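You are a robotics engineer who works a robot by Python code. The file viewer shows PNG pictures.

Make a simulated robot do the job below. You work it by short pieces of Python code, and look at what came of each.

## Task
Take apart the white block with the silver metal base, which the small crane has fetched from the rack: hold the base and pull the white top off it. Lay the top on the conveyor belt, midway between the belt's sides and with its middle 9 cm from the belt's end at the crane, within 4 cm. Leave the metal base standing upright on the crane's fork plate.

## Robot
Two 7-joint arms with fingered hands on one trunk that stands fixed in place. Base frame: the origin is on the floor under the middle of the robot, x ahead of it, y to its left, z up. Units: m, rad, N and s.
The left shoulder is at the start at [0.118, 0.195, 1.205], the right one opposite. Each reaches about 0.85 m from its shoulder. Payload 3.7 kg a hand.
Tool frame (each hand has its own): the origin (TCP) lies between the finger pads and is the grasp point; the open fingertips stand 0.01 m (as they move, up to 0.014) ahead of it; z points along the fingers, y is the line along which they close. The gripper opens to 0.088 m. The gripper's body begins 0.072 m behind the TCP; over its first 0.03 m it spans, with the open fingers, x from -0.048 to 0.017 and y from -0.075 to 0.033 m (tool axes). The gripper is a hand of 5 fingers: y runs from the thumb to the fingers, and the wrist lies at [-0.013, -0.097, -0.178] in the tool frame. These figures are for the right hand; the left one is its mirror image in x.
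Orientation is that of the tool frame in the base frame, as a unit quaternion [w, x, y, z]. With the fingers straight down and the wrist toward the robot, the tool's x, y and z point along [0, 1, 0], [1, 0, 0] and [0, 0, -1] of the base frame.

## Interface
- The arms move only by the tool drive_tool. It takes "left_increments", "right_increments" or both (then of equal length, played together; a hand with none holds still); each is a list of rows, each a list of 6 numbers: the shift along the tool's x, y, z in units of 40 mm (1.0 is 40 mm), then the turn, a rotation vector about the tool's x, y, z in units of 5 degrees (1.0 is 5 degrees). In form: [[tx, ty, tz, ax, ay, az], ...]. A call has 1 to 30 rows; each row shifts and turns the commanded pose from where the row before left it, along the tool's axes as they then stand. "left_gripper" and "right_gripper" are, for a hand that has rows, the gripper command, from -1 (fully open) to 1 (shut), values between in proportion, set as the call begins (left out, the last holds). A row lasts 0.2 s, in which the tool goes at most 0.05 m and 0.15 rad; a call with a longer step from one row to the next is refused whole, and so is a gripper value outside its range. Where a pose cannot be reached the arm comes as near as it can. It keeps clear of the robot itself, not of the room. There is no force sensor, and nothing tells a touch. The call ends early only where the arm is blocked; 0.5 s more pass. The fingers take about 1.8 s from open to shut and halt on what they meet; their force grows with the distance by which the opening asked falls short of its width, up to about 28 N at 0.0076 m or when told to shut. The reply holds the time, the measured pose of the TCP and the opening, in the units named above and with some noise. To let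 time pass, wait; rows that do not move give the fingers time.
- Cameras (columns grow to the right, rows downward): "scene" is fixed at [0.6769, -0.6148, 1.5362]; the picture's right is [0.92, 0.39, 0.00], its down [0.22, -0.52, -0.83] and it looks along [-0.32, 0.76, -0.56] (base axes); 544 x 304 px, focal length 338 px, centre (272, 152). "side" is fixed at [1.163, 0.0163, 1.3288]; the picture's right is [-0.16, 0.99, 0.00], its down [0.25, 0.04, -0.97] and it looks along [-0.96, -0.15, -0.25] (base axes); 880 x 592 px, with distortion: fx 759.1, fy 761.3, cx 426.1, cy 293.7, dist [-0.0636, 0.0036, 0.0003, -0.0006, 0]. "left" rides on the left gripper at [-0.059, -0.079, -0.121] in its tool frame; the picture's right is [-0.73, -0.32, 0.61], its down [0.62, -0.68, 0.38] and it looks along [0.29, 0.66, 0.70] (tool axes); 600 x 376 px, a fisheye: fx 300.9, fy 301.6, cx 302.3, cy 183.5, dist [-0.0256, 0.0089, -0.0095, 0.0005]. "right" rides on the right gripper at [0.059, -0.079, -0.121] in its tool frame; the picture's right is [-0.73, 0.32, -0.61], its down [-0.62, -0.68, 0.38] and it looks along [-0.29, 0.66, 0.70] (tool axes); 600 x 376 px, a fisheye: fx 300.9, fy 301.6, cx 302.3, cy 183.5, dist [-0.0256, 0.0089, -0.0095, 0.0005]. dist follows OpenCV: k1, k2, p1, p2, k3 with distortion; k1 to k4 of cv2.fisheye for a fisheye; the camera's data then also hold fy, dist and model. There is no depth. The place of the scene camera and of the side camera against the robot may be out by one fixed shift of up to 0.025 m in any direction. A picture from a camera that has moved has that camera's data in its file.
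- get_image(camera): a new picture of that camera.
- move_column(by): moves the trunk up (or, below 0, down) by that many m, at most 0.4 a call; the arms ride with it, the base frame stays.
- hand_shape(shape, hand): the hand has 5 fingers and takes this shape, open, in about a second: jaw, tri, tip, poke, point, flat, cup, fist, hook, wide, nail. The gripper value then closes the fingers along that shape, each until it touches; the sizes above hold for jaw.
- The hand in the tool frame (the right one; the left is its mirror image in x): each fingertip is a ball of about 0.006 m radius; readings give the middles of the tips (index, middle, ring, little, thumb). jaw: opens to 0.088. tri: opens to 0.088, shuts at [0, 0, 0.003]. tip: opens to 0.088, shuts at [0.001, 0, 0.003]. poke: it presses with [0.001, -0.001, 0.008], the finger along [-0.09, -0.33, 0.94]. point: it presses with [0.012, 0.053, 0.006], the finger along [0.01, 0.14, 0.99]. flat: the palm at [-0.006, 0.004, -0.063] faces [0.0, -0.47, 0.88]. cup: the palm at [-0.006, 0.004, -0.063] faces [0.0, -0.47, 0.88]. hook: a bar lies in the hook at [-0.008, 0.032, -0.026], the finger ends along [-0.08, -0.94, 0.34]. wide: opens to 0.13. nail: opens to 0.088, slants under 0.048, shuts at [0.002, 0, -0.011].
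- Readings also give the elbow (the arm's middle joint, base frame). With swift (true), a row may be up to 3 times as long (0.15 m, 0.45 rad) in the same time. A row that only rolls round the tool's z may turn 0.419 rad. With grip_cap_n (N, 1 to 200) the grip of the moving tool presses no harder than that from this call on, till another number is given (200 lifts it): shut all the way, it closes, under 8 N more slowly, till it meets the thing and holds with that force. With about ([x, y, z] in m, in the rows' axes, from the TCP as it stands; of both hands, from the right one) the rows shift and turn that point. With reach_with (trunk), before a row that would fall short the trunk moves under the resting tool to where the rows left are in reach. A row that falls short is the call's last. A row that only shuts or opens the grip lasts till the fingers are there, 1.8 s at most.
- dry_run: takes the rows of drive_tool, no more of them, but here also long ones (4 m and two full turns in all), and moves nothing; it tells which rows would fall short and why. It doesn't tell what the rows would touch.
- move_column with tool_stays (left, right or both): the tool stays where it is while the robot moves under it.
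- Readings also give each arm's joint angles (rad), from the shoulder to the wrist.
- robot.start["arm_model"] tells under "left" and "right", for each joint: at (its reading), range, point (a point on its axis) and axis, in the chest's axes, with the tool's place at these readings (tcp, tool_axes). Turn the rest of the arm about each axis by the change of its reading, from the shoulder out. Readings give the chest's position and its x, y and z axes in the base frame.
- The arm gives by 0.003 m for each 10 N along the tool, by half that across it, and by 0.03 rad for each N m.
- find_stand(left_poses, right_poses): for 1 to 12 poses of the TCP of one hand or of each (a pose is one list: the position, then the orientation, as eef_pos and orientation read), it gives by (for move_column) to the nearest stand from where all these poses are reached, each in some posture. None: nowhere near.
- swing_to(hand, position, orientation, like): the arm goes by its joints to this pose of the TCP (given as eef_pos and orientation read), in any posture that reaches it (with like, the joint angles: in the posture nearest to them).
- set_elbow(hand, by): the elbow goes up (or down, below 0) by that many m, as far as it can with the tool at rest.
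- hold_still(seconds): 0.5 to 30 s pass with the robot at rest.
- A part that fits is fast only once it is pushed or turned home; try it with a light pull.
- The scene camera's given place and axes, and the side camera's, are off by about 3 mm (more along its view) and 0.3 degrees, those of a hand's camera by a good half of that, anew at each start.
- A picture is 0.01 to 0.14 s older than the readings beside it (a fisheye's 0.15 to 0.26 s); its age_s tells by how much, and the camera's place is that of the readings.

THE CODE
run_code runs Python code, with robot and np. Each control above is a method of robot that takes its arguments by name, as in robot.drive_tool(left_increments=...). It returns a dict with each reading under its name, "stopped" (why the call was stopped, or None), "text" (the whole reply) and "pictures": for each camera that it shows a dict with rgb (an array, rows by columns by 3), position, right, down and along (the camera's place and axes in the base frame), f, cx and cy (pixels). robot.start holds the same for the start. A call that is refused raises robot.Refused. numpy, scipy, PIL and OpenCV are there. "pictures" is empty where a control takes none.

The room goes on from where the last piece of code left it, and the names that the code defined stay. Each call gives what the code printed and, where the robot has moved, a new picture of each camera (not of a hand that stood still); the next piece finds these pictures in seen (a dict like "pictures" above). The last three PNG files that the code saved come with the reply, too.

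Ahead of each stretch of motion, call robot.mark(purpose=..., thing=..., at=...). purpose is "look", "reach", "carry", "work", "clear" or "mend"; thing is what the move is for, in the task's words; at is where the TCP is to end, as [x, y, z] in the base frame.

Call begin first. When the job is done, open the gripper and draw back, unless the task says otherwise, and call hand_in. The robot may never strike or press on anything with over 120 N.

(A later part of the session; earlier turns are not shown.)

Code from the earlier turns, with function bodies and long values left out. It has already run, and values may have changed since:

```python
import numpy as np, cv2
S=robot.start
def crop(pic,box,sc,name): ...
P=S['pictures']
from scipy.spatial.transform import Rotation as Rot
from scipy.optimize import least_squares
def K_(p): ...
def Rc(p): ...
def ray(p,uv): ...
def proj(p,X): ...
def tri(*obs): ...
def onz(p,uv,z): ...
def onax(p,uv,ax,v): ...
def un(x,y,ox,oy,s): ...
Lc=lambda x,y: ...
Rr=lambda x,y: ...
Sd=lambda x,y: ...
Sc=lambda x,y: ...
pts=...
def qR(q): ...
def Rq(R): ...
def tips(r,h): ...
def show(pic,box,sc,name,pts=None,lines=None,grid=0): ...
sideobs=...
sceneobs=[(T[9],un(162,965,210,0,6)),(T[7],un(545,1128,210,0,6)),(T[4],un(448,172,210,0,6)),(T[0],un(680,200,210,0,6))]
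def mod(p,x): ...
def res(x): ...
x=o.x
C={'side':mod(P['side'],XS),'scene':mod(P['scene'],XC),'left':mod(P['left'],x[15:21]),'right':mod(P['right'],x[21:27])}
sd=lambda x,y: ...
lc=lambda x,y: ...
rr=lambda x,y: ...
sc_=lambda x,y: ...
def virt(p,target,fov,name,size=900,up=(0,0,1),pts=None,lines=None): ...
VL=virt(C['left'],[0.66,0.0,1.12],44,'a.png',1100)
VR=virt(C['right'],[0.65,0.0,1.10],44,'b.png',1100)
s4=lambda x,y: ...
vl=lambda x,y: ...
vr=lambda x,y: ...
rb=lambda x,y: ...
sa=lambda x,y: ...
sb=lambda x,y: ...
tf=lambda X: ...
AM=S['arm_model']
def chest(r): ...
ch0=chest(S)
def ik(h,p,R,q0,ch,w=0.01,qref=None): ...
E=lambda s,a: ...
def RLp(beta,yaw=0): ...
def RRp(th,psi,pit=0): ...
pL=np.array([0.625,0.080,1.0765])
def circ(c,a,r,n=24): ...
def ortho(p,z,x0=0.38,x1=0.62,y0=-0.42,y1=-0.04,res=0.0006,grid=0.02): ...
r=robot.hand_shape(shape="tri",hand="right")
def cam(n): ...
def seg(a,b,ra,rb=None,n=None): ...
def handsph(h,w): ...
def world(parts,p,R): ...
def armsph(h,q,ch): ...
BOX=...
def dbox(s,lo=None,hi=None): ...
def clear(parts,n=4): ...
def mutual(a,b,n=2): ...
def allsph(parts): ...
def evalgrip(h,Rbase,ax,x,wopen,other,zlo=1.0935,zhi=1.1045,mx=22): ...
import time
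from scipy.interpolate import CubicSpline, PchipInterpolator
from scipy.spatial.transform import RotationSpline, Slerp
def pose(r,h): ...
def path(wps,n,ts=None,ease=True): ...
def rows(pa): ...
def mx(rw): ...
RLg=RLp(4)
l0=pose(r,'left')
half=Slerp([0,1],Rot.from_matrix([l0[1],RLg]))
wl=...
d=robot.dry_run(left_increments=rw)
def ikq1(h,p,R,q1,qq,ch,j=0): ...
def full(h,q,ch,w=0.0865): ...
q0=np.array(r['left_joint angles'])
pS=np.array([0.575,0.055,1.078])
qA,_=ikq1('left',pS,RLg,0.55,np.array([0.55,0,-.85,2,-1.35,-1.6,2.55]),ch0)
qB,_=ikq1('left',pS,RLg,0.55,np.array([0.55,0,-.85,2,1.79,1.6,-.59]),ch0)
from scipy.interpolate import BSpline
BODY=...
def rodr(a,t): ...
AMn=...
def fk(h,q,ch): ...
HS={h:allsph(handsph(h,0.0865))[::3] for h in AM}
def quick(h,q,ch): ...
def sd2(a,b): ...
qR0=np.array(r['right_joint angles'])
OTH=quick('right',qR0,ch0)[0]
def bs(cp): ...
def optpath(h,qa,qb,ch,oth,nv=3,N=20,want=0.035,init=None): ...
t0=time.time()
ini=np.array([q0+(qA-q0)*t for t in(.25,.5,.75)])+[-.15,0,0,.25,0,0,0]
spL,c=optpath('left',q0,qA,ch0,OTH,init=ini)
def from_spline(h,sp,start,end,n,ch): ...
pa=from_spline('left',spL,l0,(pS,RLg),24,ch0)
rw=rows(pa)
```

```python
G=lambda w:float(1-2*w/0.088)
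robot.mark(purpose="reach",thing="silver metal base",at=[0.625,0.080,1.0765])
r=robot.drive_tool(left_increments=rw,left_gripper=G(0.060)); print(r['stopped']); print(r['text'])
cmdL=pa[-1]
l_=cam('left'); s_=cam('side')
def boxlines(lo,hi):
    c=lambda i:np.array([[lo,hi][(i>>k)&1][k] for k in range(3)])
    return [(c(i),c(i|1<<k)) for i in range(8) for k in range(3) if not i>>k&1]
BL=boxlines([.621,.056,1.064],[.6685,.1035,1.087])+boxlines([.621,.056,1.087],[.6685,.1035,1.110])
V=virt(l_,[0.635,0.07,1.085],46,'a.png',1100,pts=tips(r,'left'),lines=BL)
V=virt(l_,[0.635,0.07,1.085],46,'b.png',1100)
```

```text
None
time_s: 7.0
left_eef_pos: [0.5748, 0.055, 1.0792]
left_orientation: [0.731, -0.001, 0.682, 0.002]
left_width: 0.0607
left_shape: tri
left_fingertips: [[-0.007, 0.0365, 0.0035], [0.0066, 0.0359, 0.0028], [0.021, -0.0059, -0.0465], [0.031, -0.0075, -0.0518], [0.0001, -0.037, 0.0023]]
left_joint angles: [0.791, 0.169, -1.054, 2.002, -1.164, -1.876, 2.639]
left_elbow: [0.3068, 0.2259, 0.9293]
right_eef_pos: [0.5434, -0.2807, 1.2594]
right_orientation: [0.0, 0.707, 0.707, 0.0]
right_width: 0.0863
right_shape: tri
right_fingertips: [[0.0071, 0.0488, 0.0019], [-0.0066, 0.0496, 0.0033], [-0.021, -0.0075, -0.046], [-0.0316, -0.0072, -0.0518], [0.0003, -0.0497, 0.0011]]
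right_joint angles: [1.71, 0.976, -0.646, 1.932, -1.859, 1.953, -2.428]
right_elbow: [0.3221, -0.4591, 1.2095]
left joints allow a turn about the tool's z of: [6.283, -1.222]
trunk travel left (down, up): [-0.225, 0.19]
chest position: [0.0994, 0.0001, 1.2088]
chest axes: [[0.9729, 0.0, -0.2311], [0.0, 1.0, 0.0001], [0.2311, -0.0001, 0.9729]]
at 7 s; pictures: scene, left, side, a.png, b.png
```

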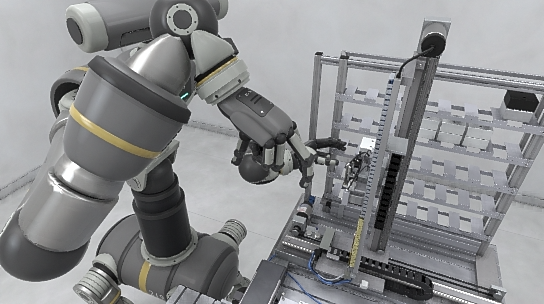

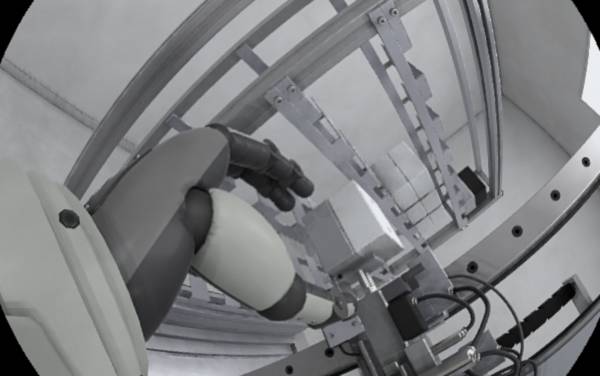

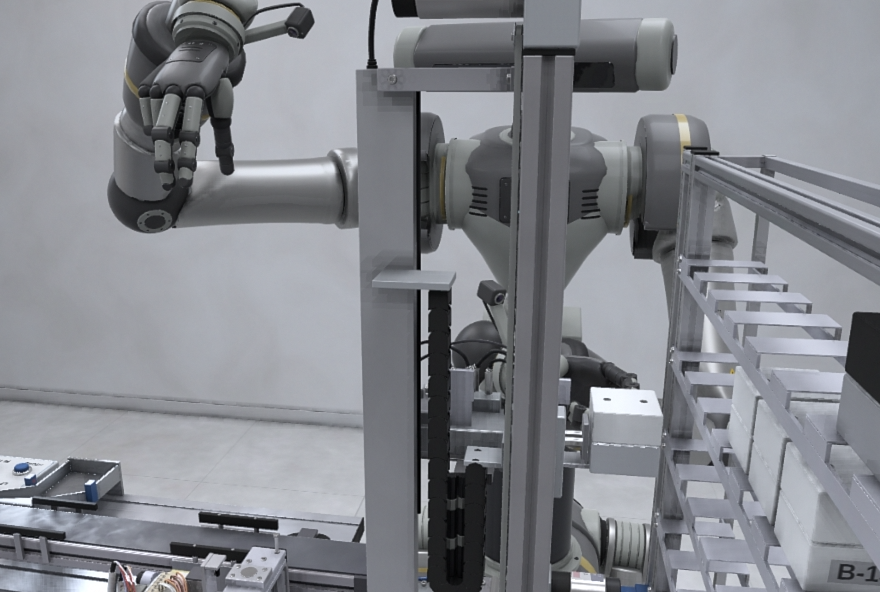

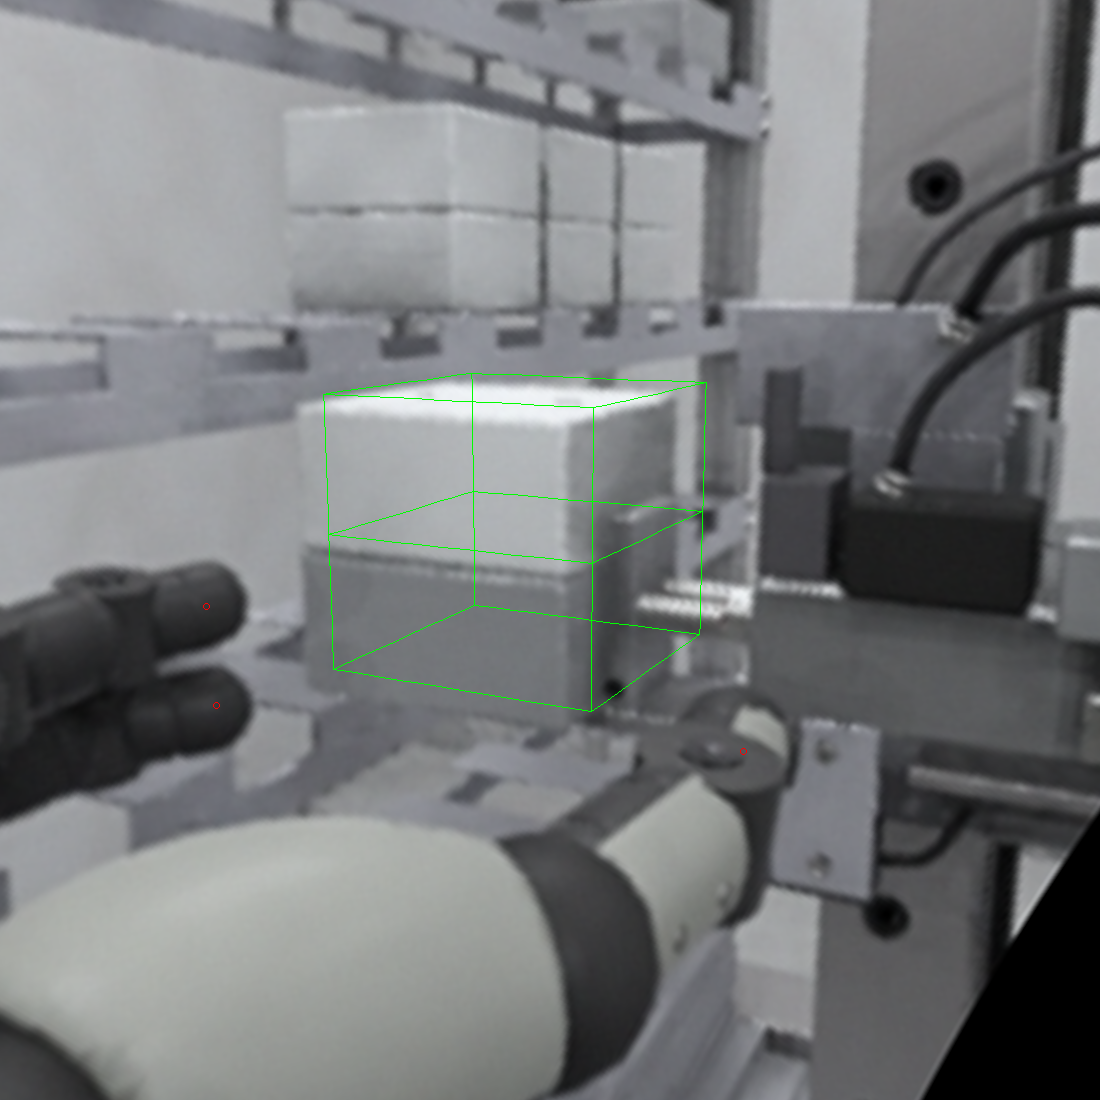

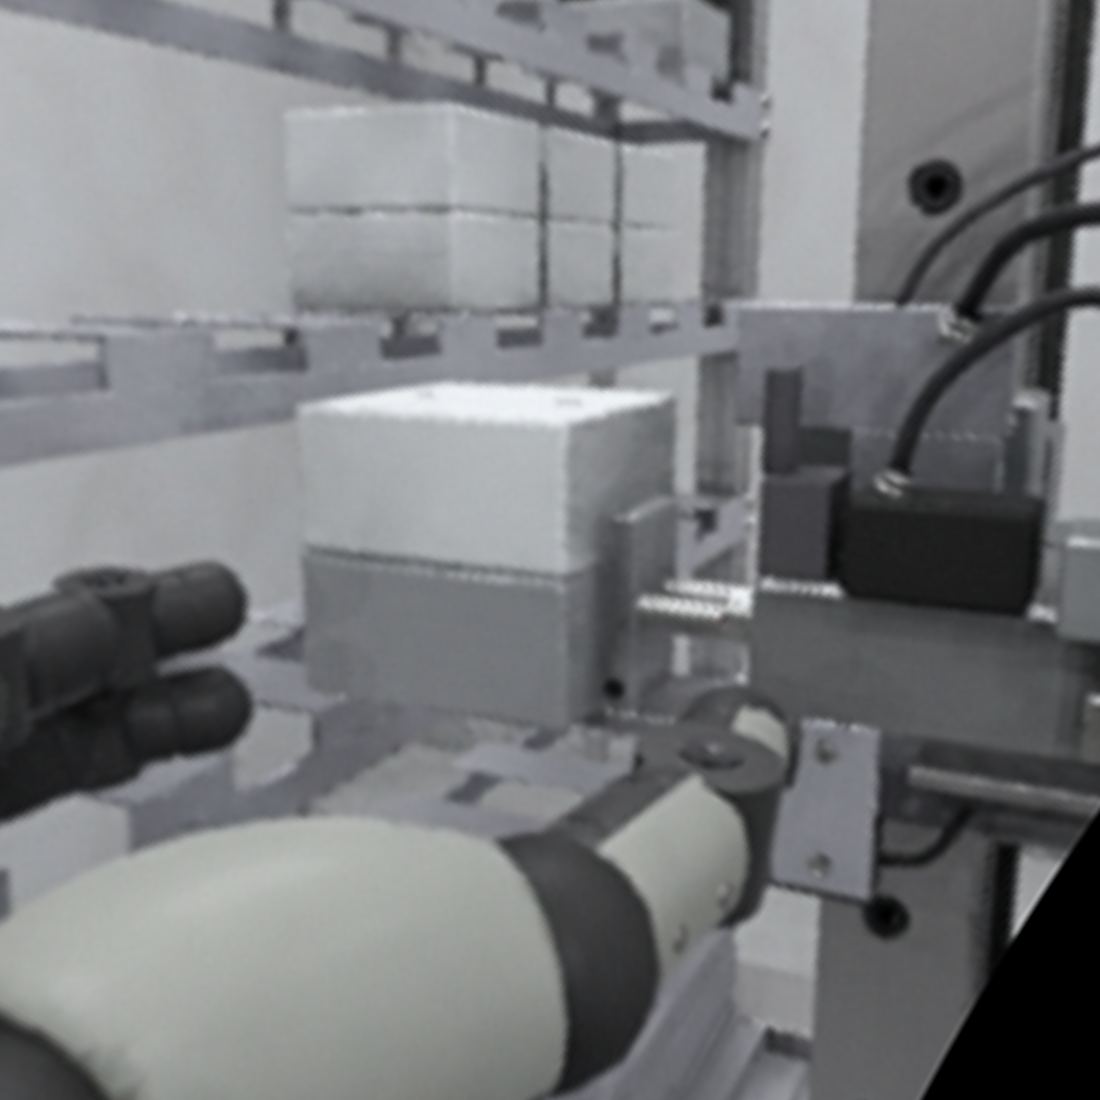

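```python
ims=[cam('left') for _ in range(5)]
print(np.array([i['position'] for i in ims])); print(np.array([i['along'] for i in ims]))
l1=dict(ims[0]); l1['rgb']=np.mean([i['rgb'] for i in ims],0).astype(np.uint8)
for k in('position','right','down','along'): l1[k]=np.mean([i[k] for i in ims],0)
Rl=qR(r['left_orientation']); print('cam in tool',(l1['position']-r['left_eef_pos'])@Rl, (P['left']['position']-S['left_eef_pos'])@qR(S['left_orientation']),(P['right']['position']-S['right_eef_pos'])@qR(S['right_orientation']))
def v2px(V,p,xy): o,d=ray(V,xy); return proj(p,o+d)[0]
ob={'near_l':(299,407),'near_r':(567,423),'far_r':(675,394),'far_l':(443,383),'hole_l':(428,396),'hole_r':(568,401)}
for k,xy in ob.items():
    uv=v2px(V,l_,xy); print(k,tri((l1,uv),(C['left'],pts[k][0][1]),(C['right'],pts[k][1][1]),(C['side'],pts[k][2][1])), tri((l1,uv),(P['left'],pts[k][0][1])))
ln=[]
show(s_,(440,260,700,480),5,'a.png',np.r_[tips(r,'left'),[l1['position']]])
c_=cam('scene'); show(c_,(280,110,400,200),10,'b.png',np.r_[tips(r,'left'),[[.621,.056,1.11],[.621,.1035,1.11],[.6685,.1035,1.11]]])
show(l1,(250,140,420,340),6,'c.png',tips(r,'left'))
```

```text
[[ 0.4511 -0.0219  1.1295]
 [ 0.4511 -0.0219  1.1295]
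 [ 0.4511 -0.0219  1.1295]
 [ 0.4511 -0.0219  1.1295]
 [ 0.4511 -0.0219  1.1295]]
[[ 0.7118  0.6602 -0.2394]
 [ 0.7118  0.6602 -0.2394]
 [ 0.7118  0.6602 -0.2394]
 [ 0.7118  0.6602 -0.2394]
 [ 0.7118  0.6602 -0.2394]]
cam in tool [-0.0589 -0.0763 -0.1202] [-0.058  -0.078  -0.1217] [ 0.058  -0.0787 -0.1213]
near_l (array([0.6202, 0.1044, 1.1094]), [0.0031, 0.0015, 0.0015, 0.0011]) (array([0.6193, 0.1057, 1.1088]), [0.0015, 0.0015])
near_r (array([0.6207, 0.0576, 1.1091]), [0.0026, 0.0007, 0.002, 0.0014]) (array([0.6185, 0.0585, 1.1083]), [0.0005, 0.0005])
far_r (array([0.6674, 0.0575, 1.1091]), [0.0037, 0.002, 0.001, 0.0016]) (array([0.6648, 0.0586, 1.1093]), [0.002, 0.002])
far_l (array([0.667 , 0.1038, 1.1097]), [0.0048, 0.0033, 0.0014, 0.0005]) (array([0.6644, 0.1044, 1.1102]), [0.0032, 0.0032])
hole_l (array([0.644 , 0.0942, 1.1097]), [0.0038, 0.0016, 0.0016, 0.0015]) (array([0.6427, 0.0956, 1.1092]), [0.0018, 0.0018])
hole_r (array([0.6443, 0.068 , 1.1098]), [0.0033, 0.0013, 0.0013, 0.0014]) (array([0.6428, 0.0692, 1.1093]), [0.0015, 0.0015])
at 7 s; pictures: a.png, b.png, c.png
```

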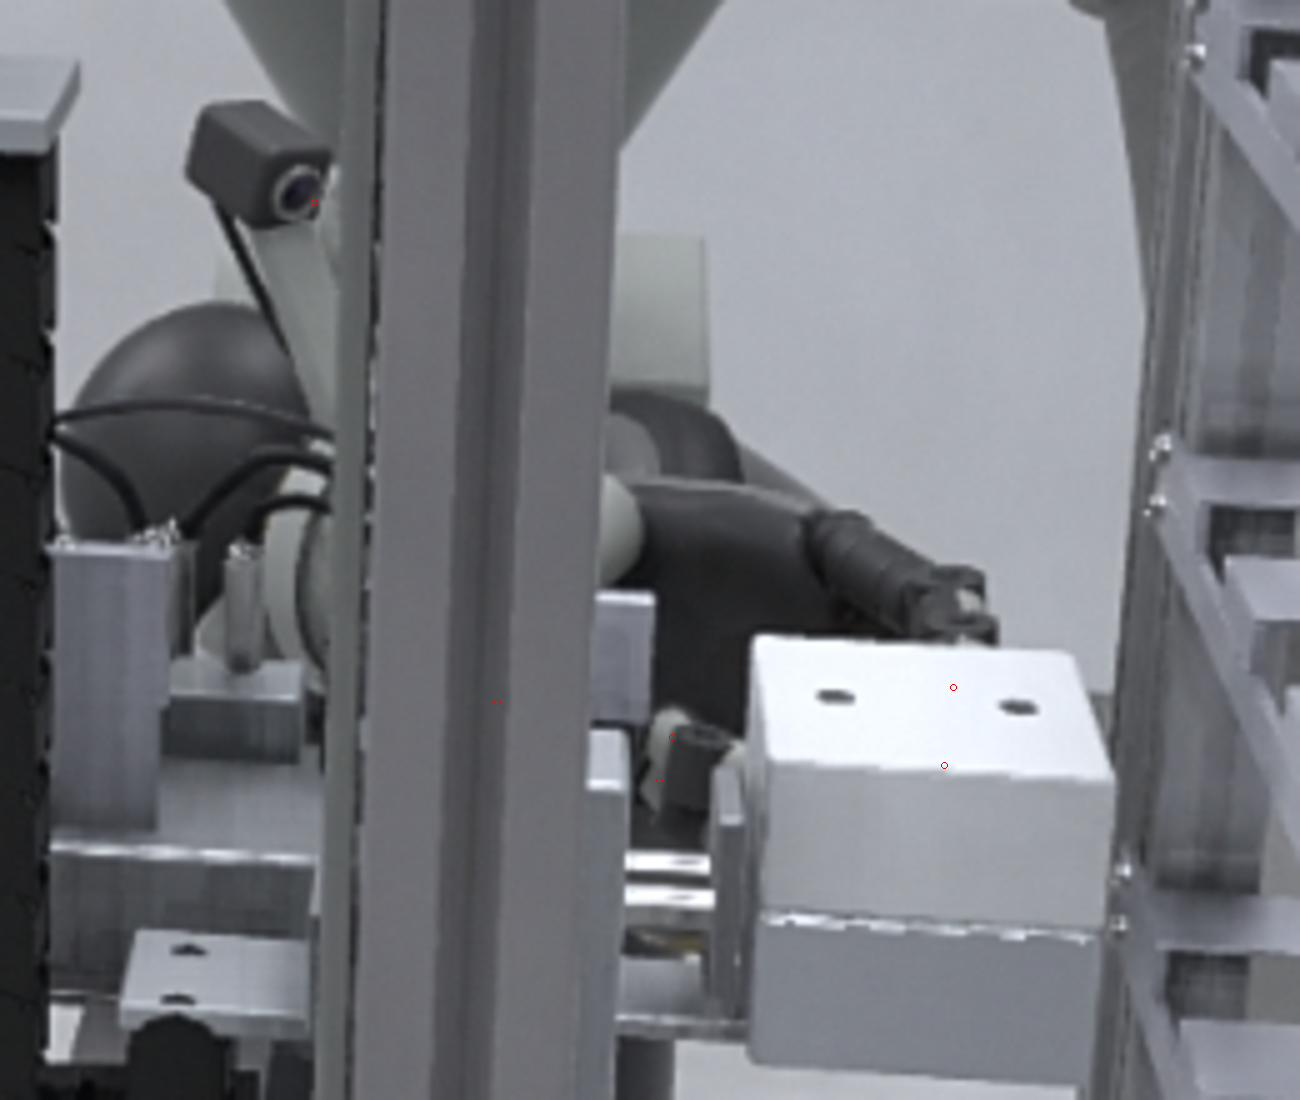

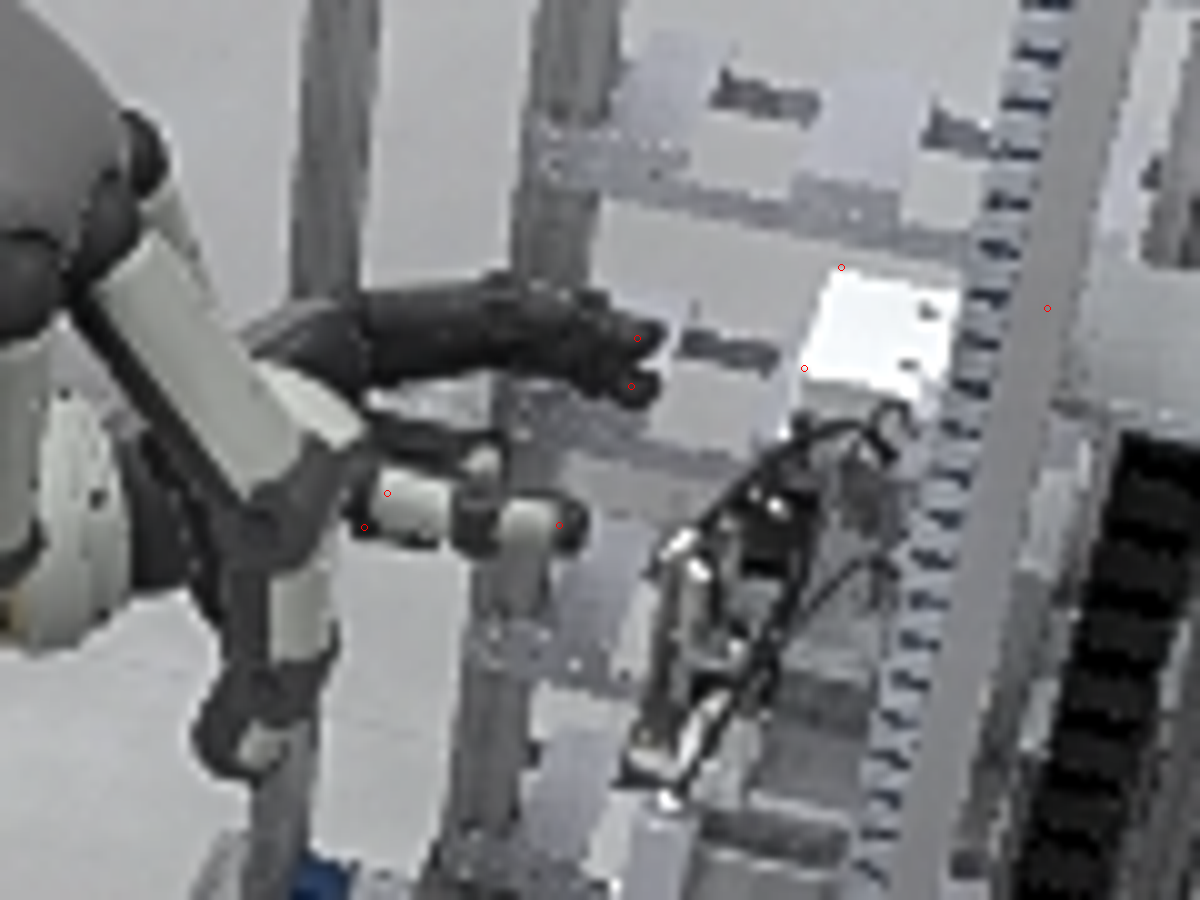

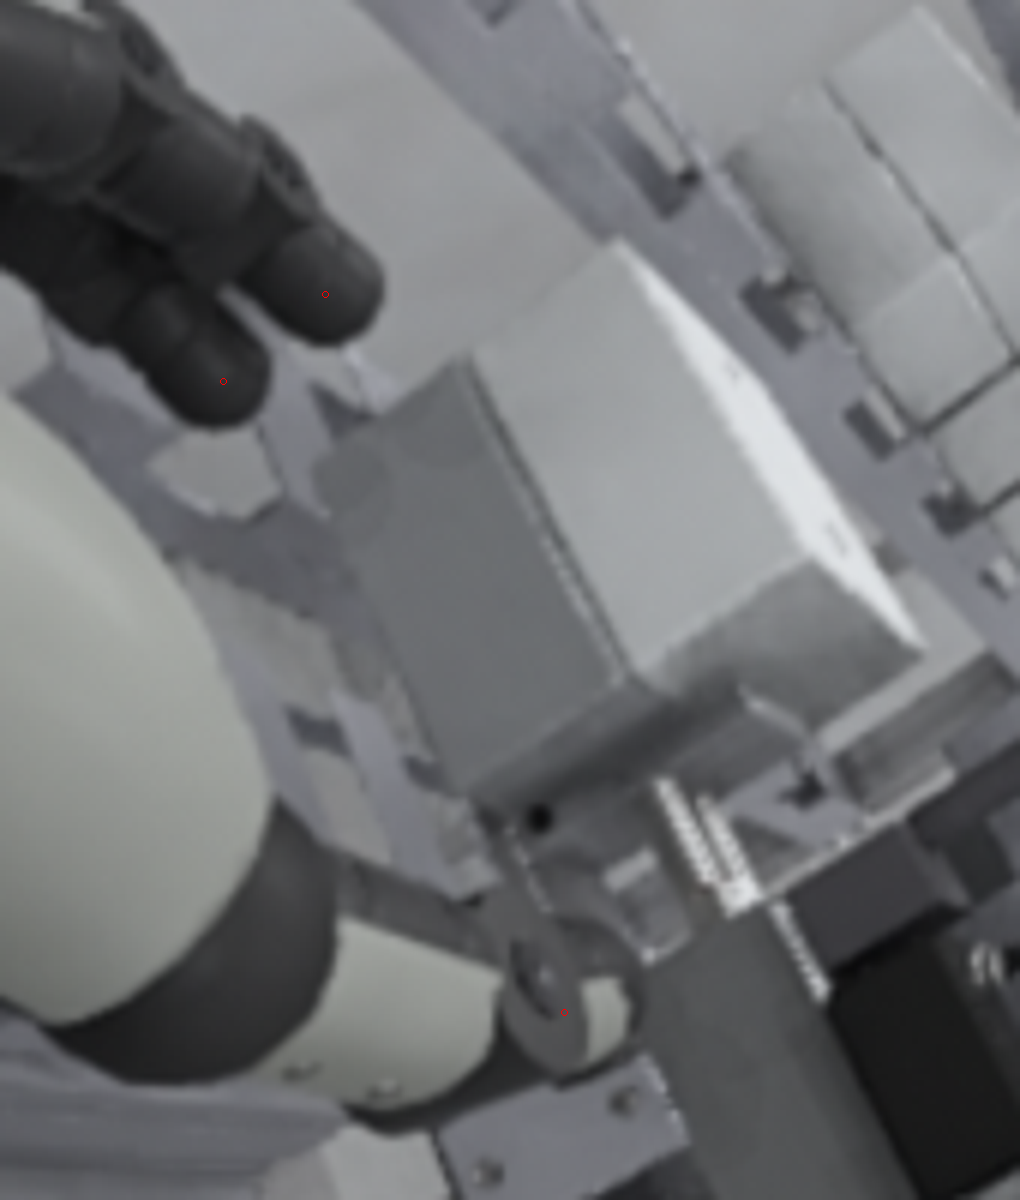

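```python
show(P['left'],(220,140,400,360),5,'a.png',tips(S,'left'))
show(P['right'],(220,140,400,360),5,'b.png',tips(S,'right'))
print(seen['left']['position'],seen['left']['along'],l1['position'])
```

```text
[ 0.4511 -0.0219  1.1295] [ 0.7118  0.6602 -0.2394] [ 0.4511 -0.0219  1.1295]
at 7 s; pictures: a.png, b.png
```

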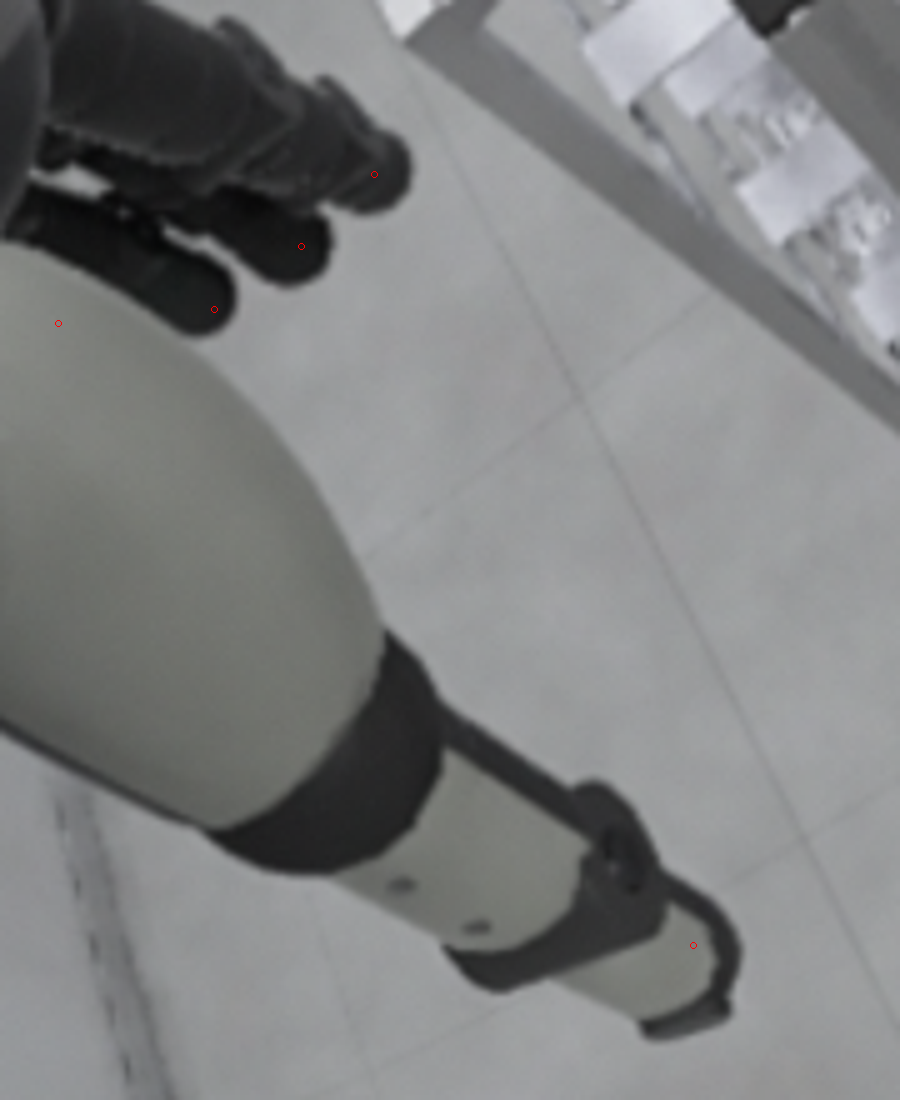

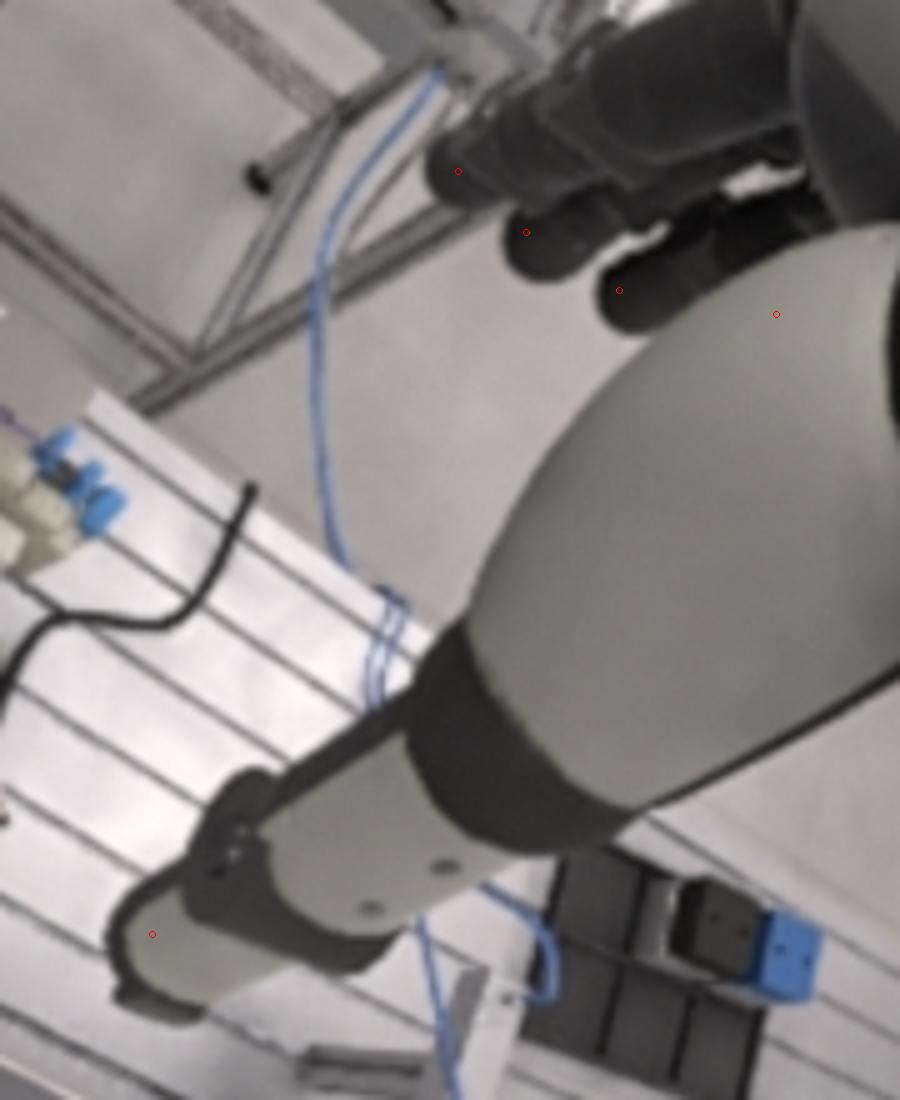

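```python
r1=r; T0=np.r_[tips(S,'left'),tips(S,'right')]; T1=tips(r1,'left')
u6=lambda x,y:un(x,y,250,140,6); u5=lambda x,y:un(x,y,220,140,5); u7=lambda x,y:un(x,y,540,350,7); u10=lambda x,y:un(x,y,280,110,10)
def blockpts(b):
    cx,cy,zt,a,h,yaw,hd=b; R=E('z',yaw); d={}
    for n,(i,j) in dict(near_l=(-1,1),near_r=(-1,-1),far_r=(1,-1),far_l=(1,1)).items():
        for pre,k in(('',0),('s_',1),('b_',2)): d[pre+n]=np.array([cx,cy,zt-k*h])+R@[i*a/2,j*a/2,0]
    d['hole_l']=np.array([cx,cy,zt])+R@[0,hd,0]; d['hole_r']=np.array([cx,cy,zt])-R@[0,hd,0]; return d
o_l1={'near_l':u6(617,238),'near_r':u6(808,555),'far_r':u6(926,647),'far_l':u6(775,390),'s_near_l':u6(468,355),'s_near_r':u6(632,680),'b_near_l':u6(310,470),'b_near_r':u6(468,805),'hole_l':u6(731,370),'hole_r':u6(837,538)}
o_sd={'near_r':u7(353,259),'near_l':u7(802,283),'far_l':u7(862,463),'far_r':u7(375,436),'hole_r':u7(470,345),'hole_l':u7(726,360),'s_far_r':u7(364,647),'s_far_l':u7(846,672),'b_far_r':u7(352,858),'b_far_l':u7(822,890)}
o_sc={'near_l':u10(828,268),'near_r':u10(797,374),'hole_l':u10(929,311),'hole_r':u10(908,364)}
def toolmod(p,Rt,x): return mod(p,np.r_[Rt@x[:3],Rt@x[3:6]])
RtL0=qR(S['left_orientation']);RtL1=qR(r1['left_orientation']);RtR0=qR(S['right_orientation'])
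def cams(x):
    sh=x[:3]
    return (mod(P['side'],np.r_[sh+x[3:6],x[6:9]]),mod(P['scene'],np.r_[sh+x[9:12],x[12:15]]),
      mod(toolmod(P['left'],RtL0,x[15:21]),x[34:40]),mod(toolmod(P['right'],RtR0,x[21:27]),x[40:46]),mod(toolmod(l1,RtL1,x[15:21]),x[46:52]))
def res2(x):
    s,c,L,R,L1=cams(x); b=blockpts(x[27:34]); rs=[]
    def add(cm,X,uv,sg): rs.extend((proj(cm,X)[0]-uv)/sg)
    for X,uv in sideobs: add(s,X,uv,1.5)
    for X,uv in sceneobs: add(c,X,uv,1.5)
    add(c,T1[0],u10(640,338),.7); add(c,T1[1],u10(634,386),.7); add(c,T1[4],u10(560,523),.7)
    add(s,L1['position']-0.003*L1['along'],un(298,195,440,260,5),1.5)
    for k,v in pts.items(): add(L,b[k],v[0][1],.7); add(R,b[k],v[1][1],.7)
    for k,uv in o_l1.items(): add(L1,b[k],uv,.8)
    for k,uv in o_sd.items(): add(s,b[k],uv,.7)
    for k,uv in o_sc.items(): add(c,b[k],uv,.7)
    for X,uv in((T0[0],u5(369,171)),(T0[1],u5(290,245)),(T0[2],u5(197,297)),(T0[4],u5(683,950))): add(L,X,uv,1.5)
    for X,uv in((T0[5],u5(468,166)),(T0[6],u5(546,241)),(T0[7],u5(636,294)),(T0[9],u5(165,938))): add(R,X,uv,1.5)
    for X,uv in((T1[0],u6(325,288)),(T1[1],u6(213,372))): add(L1,X,uv,1.5)
    pr=np.r_[[.02]*3,[.003]*3,[.005]*3,[.003]*3,[.005]*3,[.002]*3,[.003]*3,[.002]*3,[.003]*3]
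    return np.r_[rs,x[:27]/pr,x[34:]/np.tile([.001]*3+[.003]*3,3)]
x0=np.r_[x[:27]*0,[.6447,.08,1.11,.0475,.023,0,.013],np.zeros(18)]
o=least_squares(res2,x0,x_scale=0.003); xb=o.x; print(o.cost,len(o.fun)); print(xb[:27].reshape(-1,3)); print('block',xb[27:34]); print(xb[34:].reshape(-1,3))
cov=np.linalg.inv(o.jac.T@o.jac); print(np.sqrt(np.diag(cov))[27:34]); print(o.fun.round(1))
```

```text
39.170495846662284 173
[[ 0.0073  0.0055 -0.0084]
 [-0.0001  0.0004  0.0004]
 [-0.0008  0.0023  0.0045]
 [ 0.0003 -0.0003 -0.0006]
 [-0.0011 -0.0005  0.0022]
 [-0.0006 -0.0005  0.0003]
 [ 0.0025  0.0003 -0.0008]
 [ 0.0006 -0.0004  0.0004]
 [ 0.0011  0.0009 -0.0023]]
block [0.6419 0.0808 1.1089 0.0472 0.0234 0.492  0.0132]
[[ 0.0005 -0.0001 -0.0005]
 [-0.001   0.0002  0.0018]
 [-0.0001  0.0001 -0.0001]
 [ 0.0009  0.0011  0.0023]
 [-0.0005 -0.0006  0.0001]
 [ 0.0012  0.0013 -0.0022]]
[0.0006 0.0006 0.0004 0.0002 0.0002 0.3237 0.0003]
[-1.1 -0.  -0.4 -0.3 -0.  -0.5  1.2  0.   0.1 -0.   0.7 -0.4  0.4 -0.7 -0.2  0.3 -1.3  0.1 -0.6 -0.2  0.2 -0.2  0.2  0.3 -0.2 -0.  -0.3  0.  -0.1  0.1 -0.1
  0.1  0.1  0.5  0.  -0.4  0.6 -0.1 -0.2  0.4  0.6  0.3 -0.4 -0.1 -0.8 -0.2  0.8  0.  -1.2  2.1 -0.1 -0.8  0.7  0.  -0.2 -0.7 -0.2 -1.9 -0.6  1.1  0.6  0.1
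  1.6 -0.8  1.9  2.3 -2.4 -0.8 -0.9  0.4  0.2 -0.3  0.7 -0.1 -2.2 -2.1  1.   1.5  0.4  0.5  0.5  0.4 -0.5  0.3 -0.1 -0.7  0.9 -0.6 -0.3  0.8  0.2  0.6  0.4
  0.1 -0.8  0.8  0.  -0.3  0.1 -0.6  0.5 -0.  -0.2 -0.8 -0.4 -0.2  0.1  0.4 -0.5 -0.   0.3 -0.4  1.1  1.1 -0.3 -0.8  0.6  1.  -0.7 -0.8 -0.3 -0.1  0.3 -0.3
 -1.2 -0.4  0.  -0.1  0.4  0.3 -0.4 -0.   0.1  0.1 -0.2  0.5  0.9  0.1 -0.1 -0.2 -0.2 -0.1  0.4 -0.3 -0.3  0.1  0.8  0.1 -0.3  0.3 -0.2  0.2  0.4  0.3 -0.8
  0.5 -0.1 -0.5 -0.3  0.1  0.6 -0.1  0.1 -0.1  0.3  0.4  0.8 -0.5 -0.6  0.1  0.4  0.4 -0.7]
at 7 s; pictures: none, as the robot has not moved
```

```python
XS=np.r_[xb[:3]+xb[3:6],xb[6:9]]; XC=np.r_[xb[:3]+xb[9:12],xb[12:15]]
Cs,Cc,CL,CR,CL1=cams(xb)
n_l1=lambda x,y:(CL1,v2px(V,l_,(x,y))); n_vl=lambda x,y:(CL,v2px(VL,C['left'],(x,y))); n_vr=lambda x,y:(CR,v2px(VR,C['right'],(x,y))); n_s4=lambda x,y:(Cs,un(x,y,340,240,4))
print('vplate near top',tri(n_l1(622,518),n_vr(410,497),(Cs,u7(318,447))))
print('vplate far top',tri(n_l1(670,500),n_vr(462,470),(Cs,u7(325,518))))
print('bracket TL',tri(n_l1(739,308),n_vl(447,585),n_s4(921,556)))
print('bracket BL',tri(n_l1(739,420),n_s4(919,655)))
print('mast hole',tri(n_l1(936,186),n_vl(469,457),n_vr(611,347)))
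print('black sensor screw',tri(n_l1(893,483),n_vl(562,658),n_vr(464,560)))
print('side bar left top',tri(n_l1(754,592),n_vl(520,712)), onax(*n_l1(754,592),0,0.62), onax(*n_l1(754,592),0,0.63))
print('hanging plate',tri(n_l1(826,750),n_vl(545,752)),onax(*n_l1(803,720),0,0.64))
print('post1 cap',tri((CL,lc(308,530)[1]),(Cc,sc_(316,133)[1])),'post2 cap',tri((CL,lc(171,350)[1]),(Cc,sc_(417,149)[1])))
show(l1,(240,0,420,140),7,'a.png')
virt(l1,[0.635,0.04,1.075],24,'b.png',1000);
```

```text
vplate near top (array([0.6326, 0.0535, 1.0925]), [0.0007, 0.0007, 0.0004])
vplate far top (array([0.6526, 0.0533, 1.0927]), [0.001, 0.001, 0.0009])
bracket TL (array([0.6488, 0.0412, 1.1251]), [0.0011, 0.0008, 0.0013])
bracket BL (array([0.648 , 0.0409, 1.1066]), [0.0, 0.0])
mast hole (array([0.6855, 0.019 , 1.1442]), [0.0006, 0.0006, 0.0005])
black sensor screw (array([0.6241, 0.0118, 1.1018]), [0.0004, 0.0004, 0.0003])
side bar left top (array([0.621 , 0.0291, 1.086 ]), [0.0001, 0.0001]) [0.62   0.0289 1.0861] [0.63   0.032  1.0835]
hanging plate (array([0.6201, 0.0193, 1.0635]), [0.0018, 0.0018]) [0.64   0.0265 1.0613]
post1 cap (array([0.4845, 0.1429, 1.2802]), [0.0004, 0.0004]) post2 cap (array([0.5447, 0.139 , 1.2803]), [0.0004, 0.0004])
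at 7 s; pictures: a.png, b.png
```

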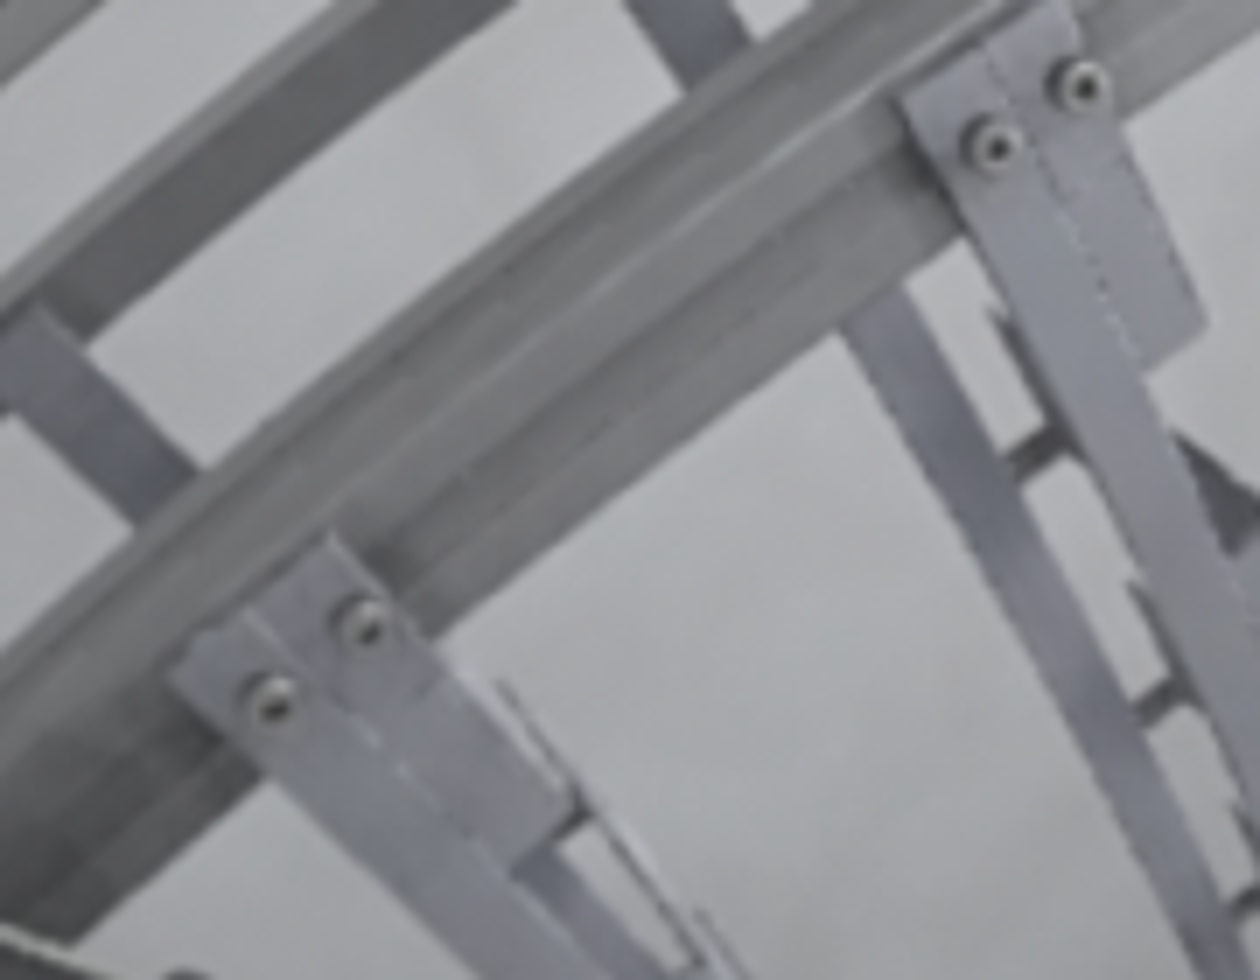

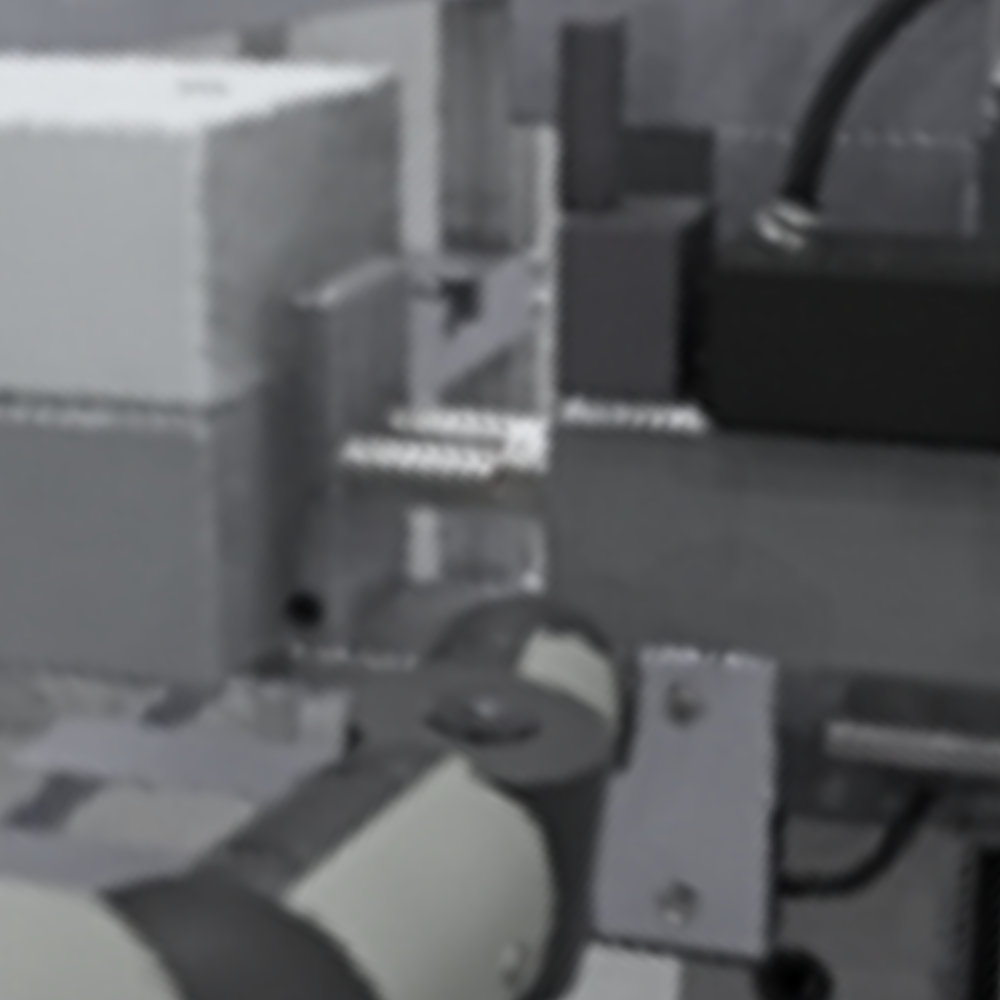

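```python
u7b=lambda x,y:un(x,y,240,0,7)
for a,b in(((367,627),(1162,450)),((275,700),(1156,503)),((995,147),(1196,52))):
    print('screw',tri((CL1,u7b(*a)),(Cs,un(*b,440,260,5))))
print('shelf corner',onax(CL1,u7b(168,680),1,0.127),onax(CL1,u7b(333,535),1,0.127))
BOX.update({'post1':([.474,.131,.78],[.496,.154,1.282]),'post2':([.534,.128,.78],[.556,.150,1.282]),
'mast':([.685,-.002,.8],[.75,.035,1.42]),'duct':([.660,-.111,.8],[.70,-.067,1.345]),
'carr':([.617,-.10,1.04],[.69,.031,1.111]),'sens':([.605,-.095,1.05],[.69,-.014,1.134]),'brk':([.647,.0,1.10],[.69,.0415,1.126]),'slider':([.667,0,1.03],[.69,.041,1.104]),
'vplate':([.6325,.030,1.058],[.654,.055,1.093]),'cables':([.622,-.09,1.1],[.67,.02,1.149])})
for k in [k for k in BOX if k.startswith('shelf')]: del BOX[k]
for zz in(1.193,1.115,1.037,0.959): BOX['shelf%.2f'%zz]=([.534,.125,zz-.012],[1.0,.2,zz+.011])
BN=list(BOX); BLO=np.array([BOX[k][0] for k in BN]); BHI=np.array([BOX[k][1] for k in BN])
Bc=np.array([0.642,0.0808]); BLKlo=np.r_[Bc-.0236,1.062]; BLKhi=np.r_[Bc+.0236,1.109]
pL=np.array([0.6225,0.0808,1.0735])
wl=[cmdL,(np.array([0.592,0.067,1.075]),RLg),(np.array([0.607,0.0775,1.0738]),RLg),(np.array([0.615,0.0803,1.0735]),RLg),(pL,RLg)]
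pa=path(wl,8); q=np.array(r['left_joint angles']); ch=chest(r); HL=handsph('left',0.0607)
for p,R in pa:
    q,_=ik('left',p,R,q,ch); Wd=world(HL,p,R); print(p,clear(Wd,2),'blk',dbox(allsph(Wd),BLKlo,BLKhi).round(4),clear(armsph('left',q,ch),1))
rw=rows(pa); print(robot.dry_run(left_increments=rw)['text'])
```

```text
screw (array([0.545 , 0.1271, 1.1179]), [0.0, 0.0])
screw (array([0.5445, 0.1269, 1.1082]), [0.0001, 0.0001])
screw (array([0.5457, 0.127 , 1.1861]), [0.0, 0.0])
shelf corner [0.5362 0.127  1.1031] [0.536  0.127  1.1211]
[0.575 0.055 1.078] [(0.0197, 'middle', 'post2'), (0.0237, 'middle', 'shelf1.04')] blk [0.0339] [(0.0668, 'fore', 'post1')]
[0.5775 0.0568 1.0774] [(0.018, 'middle', 'post2'), (0.022, 'middle', 'shelf1.04')] blk [0.0314] [(0.065, 'fore', 'post1')]
[0.5824 0.0603 1.0764] [(0.0145, 'middle', 'post2'), (0.0187, 'middle', 'shelf1.04')] blk [0.0265] [(0.0613, 'fore', 'post1')]
[0.5899 0.0655 1.0752] [(0.0094, 'middle', 'post2'), (0.0142, 'middle', 'shelf1.04')] blk [0.019] [(0.0544, 'fore', 'post1')]
[0.5973 0.0711 1.0745] [(0.0071, 'middle', 'post2'), (0.0104, 'middle', 'shelf1.04')] blk [0.012] [(0.0475, 'fore', 'post1')]
[0.6049 0.0764 1.0739] [(0.0058, 'middle', 'post2'), (0.0069, 'thumb', 'carr')] blk [0.0076] [(0.0406, 'fore', 'post1')]
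[0.6133 0.08   1.0735] [(0.0056, 'thumb', 'carr'), (0.0063, 'middle', 'post2')] blk [0.0061] [(0.0339, 'fore', 'post1')]
[0.6194 0.0807 1.0735] [(0.005, 'thumb', 'vplate'), (0.0061, 'thumb', 'carr')] blk [0.0064] [(0.0297, 'fore', 'post1')]
[0.6225 0.0808 1.0735] [(0.0019, 'thumb', 'vplate'), (0.0062, 'thumb', 'carr')] blk [0.0058] [(0.0277, 'fore', 'post1')]
every row is in reach
left fingertips at the last pose, as now bent (base frame): [[0.626, 0.117, 1.081], [0.627, 0.117, 1.068], [0.579, 0.075, 1.05], [0.574, 0.074, 1.04], [0.627, 0.044, 1.074]]
at 7 s; pictures: scene, side
```

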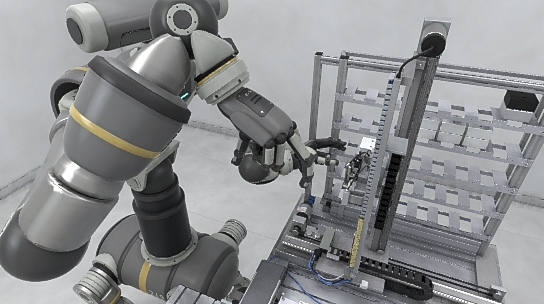

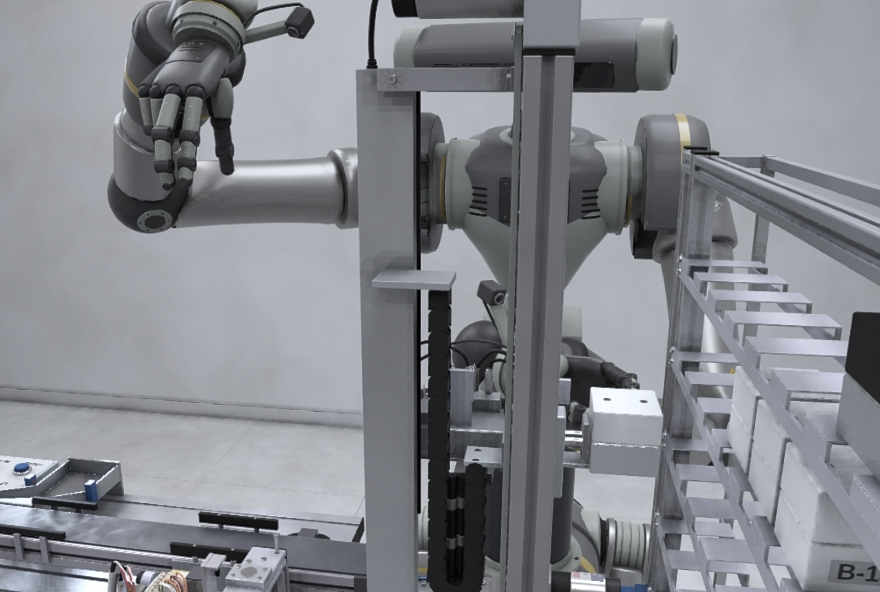

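```python
robot.mark(purpose="reach",thing="silver metal base",at=[float(v) for v in pL])
r=robot.drive_tool(left_increments=rw); print(r['stopped']); print(r['text']); cmdL=pa[-1]
def lcam(r):
    return toolmod(cam('left'),qR(r['left_orientation']),xb[15:21])
def rcam(r):
    return toolmod(cam('right'),qR(r['right_orientation']),xb[21:27])
BL=boxlines(BLKlo,np.r_[BLKhi[:2],1.0855])+boxlines(np.r_[BLKlo[:2],1.0855],BLKhi)
l_=lcam(r); s_=cam('side'); print(tips(r,'left'))
V=virt(l_,[0.63,0.075,1.085],46,'a.png',1000,pts=tips(r,'left'),lines=BL)
show(s_,(540,350,700,500),7,'b.png',tips(r,'left'))
print(clear(armsph('left',np.array(r['left_joint angles']),chest(r)),2))
```

```text
None
time_s: 8.9
left_eef_pos: [0.6249, 0.081, 1.0746]
left_orientation: [0.731, -0.001, 0.683, 0.001]
left_width: 0.0607
left_shape: tri
left_fingertips: [[-0.007, 0.0365, 0.0035], [0.0066, 0.0359, 0.0028], [0.021, -0.0059, -0.0465], [0.031, -0.0075, -0.0518], [0.0001, -0.037, 0.0023]]
left_joint angles: [0.775, 0.178, -0.913, 1.902, -1.107, -1.709, 2.69]
left_elbow: [0.306, 0.231, 0.932]
right_eef_pos: [0.5435, -0.2806, 1.2593]
right_orientation: [0.0, 0.707, 0.707, 0.0]
right_width: 0.0863
right_shape: tri
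right_fingertips: [[0.0071, 0.0488, 0.0019], [-0.0066, 0.0496, 0.0033], [-0.021, -0.0075, -0.046], [-0.0316, -0.0072, -0.0518], [0.0003, -0.0497, 0.0011]]
right_joint angles: [1.707, 0.977, -0.646, 1.932, -1.859, 1.95, -2.428]
right_elbow: [0.3203, -0.4594, 1.21]
left joints allow a turn about the tool's z of: [6.283, -1.396]
trunk travel left (down, up): [-0.225, 0.19]
chest position: [0.0991, 0.0002, 1.2093]
chest axes: [[0.9733, 0.0, -0.2297], [0.0, 1.0, 0.0], [0.2297, 0.0, 0.9733]]
[[0.6278 0.1175 1.0818]
 [0.628  0.1169 1.0682]
 [0.5799 0.075  1.0505]
 [0.5753 0.0734 1.0402]
 [0.6273 0.044  1.0747]]
[(0.0332, 'fore', 'post1'), (0.0765, 'fore', 'rail')]
at 9 s; pictures: scene, left, side, a.png, b.png
```

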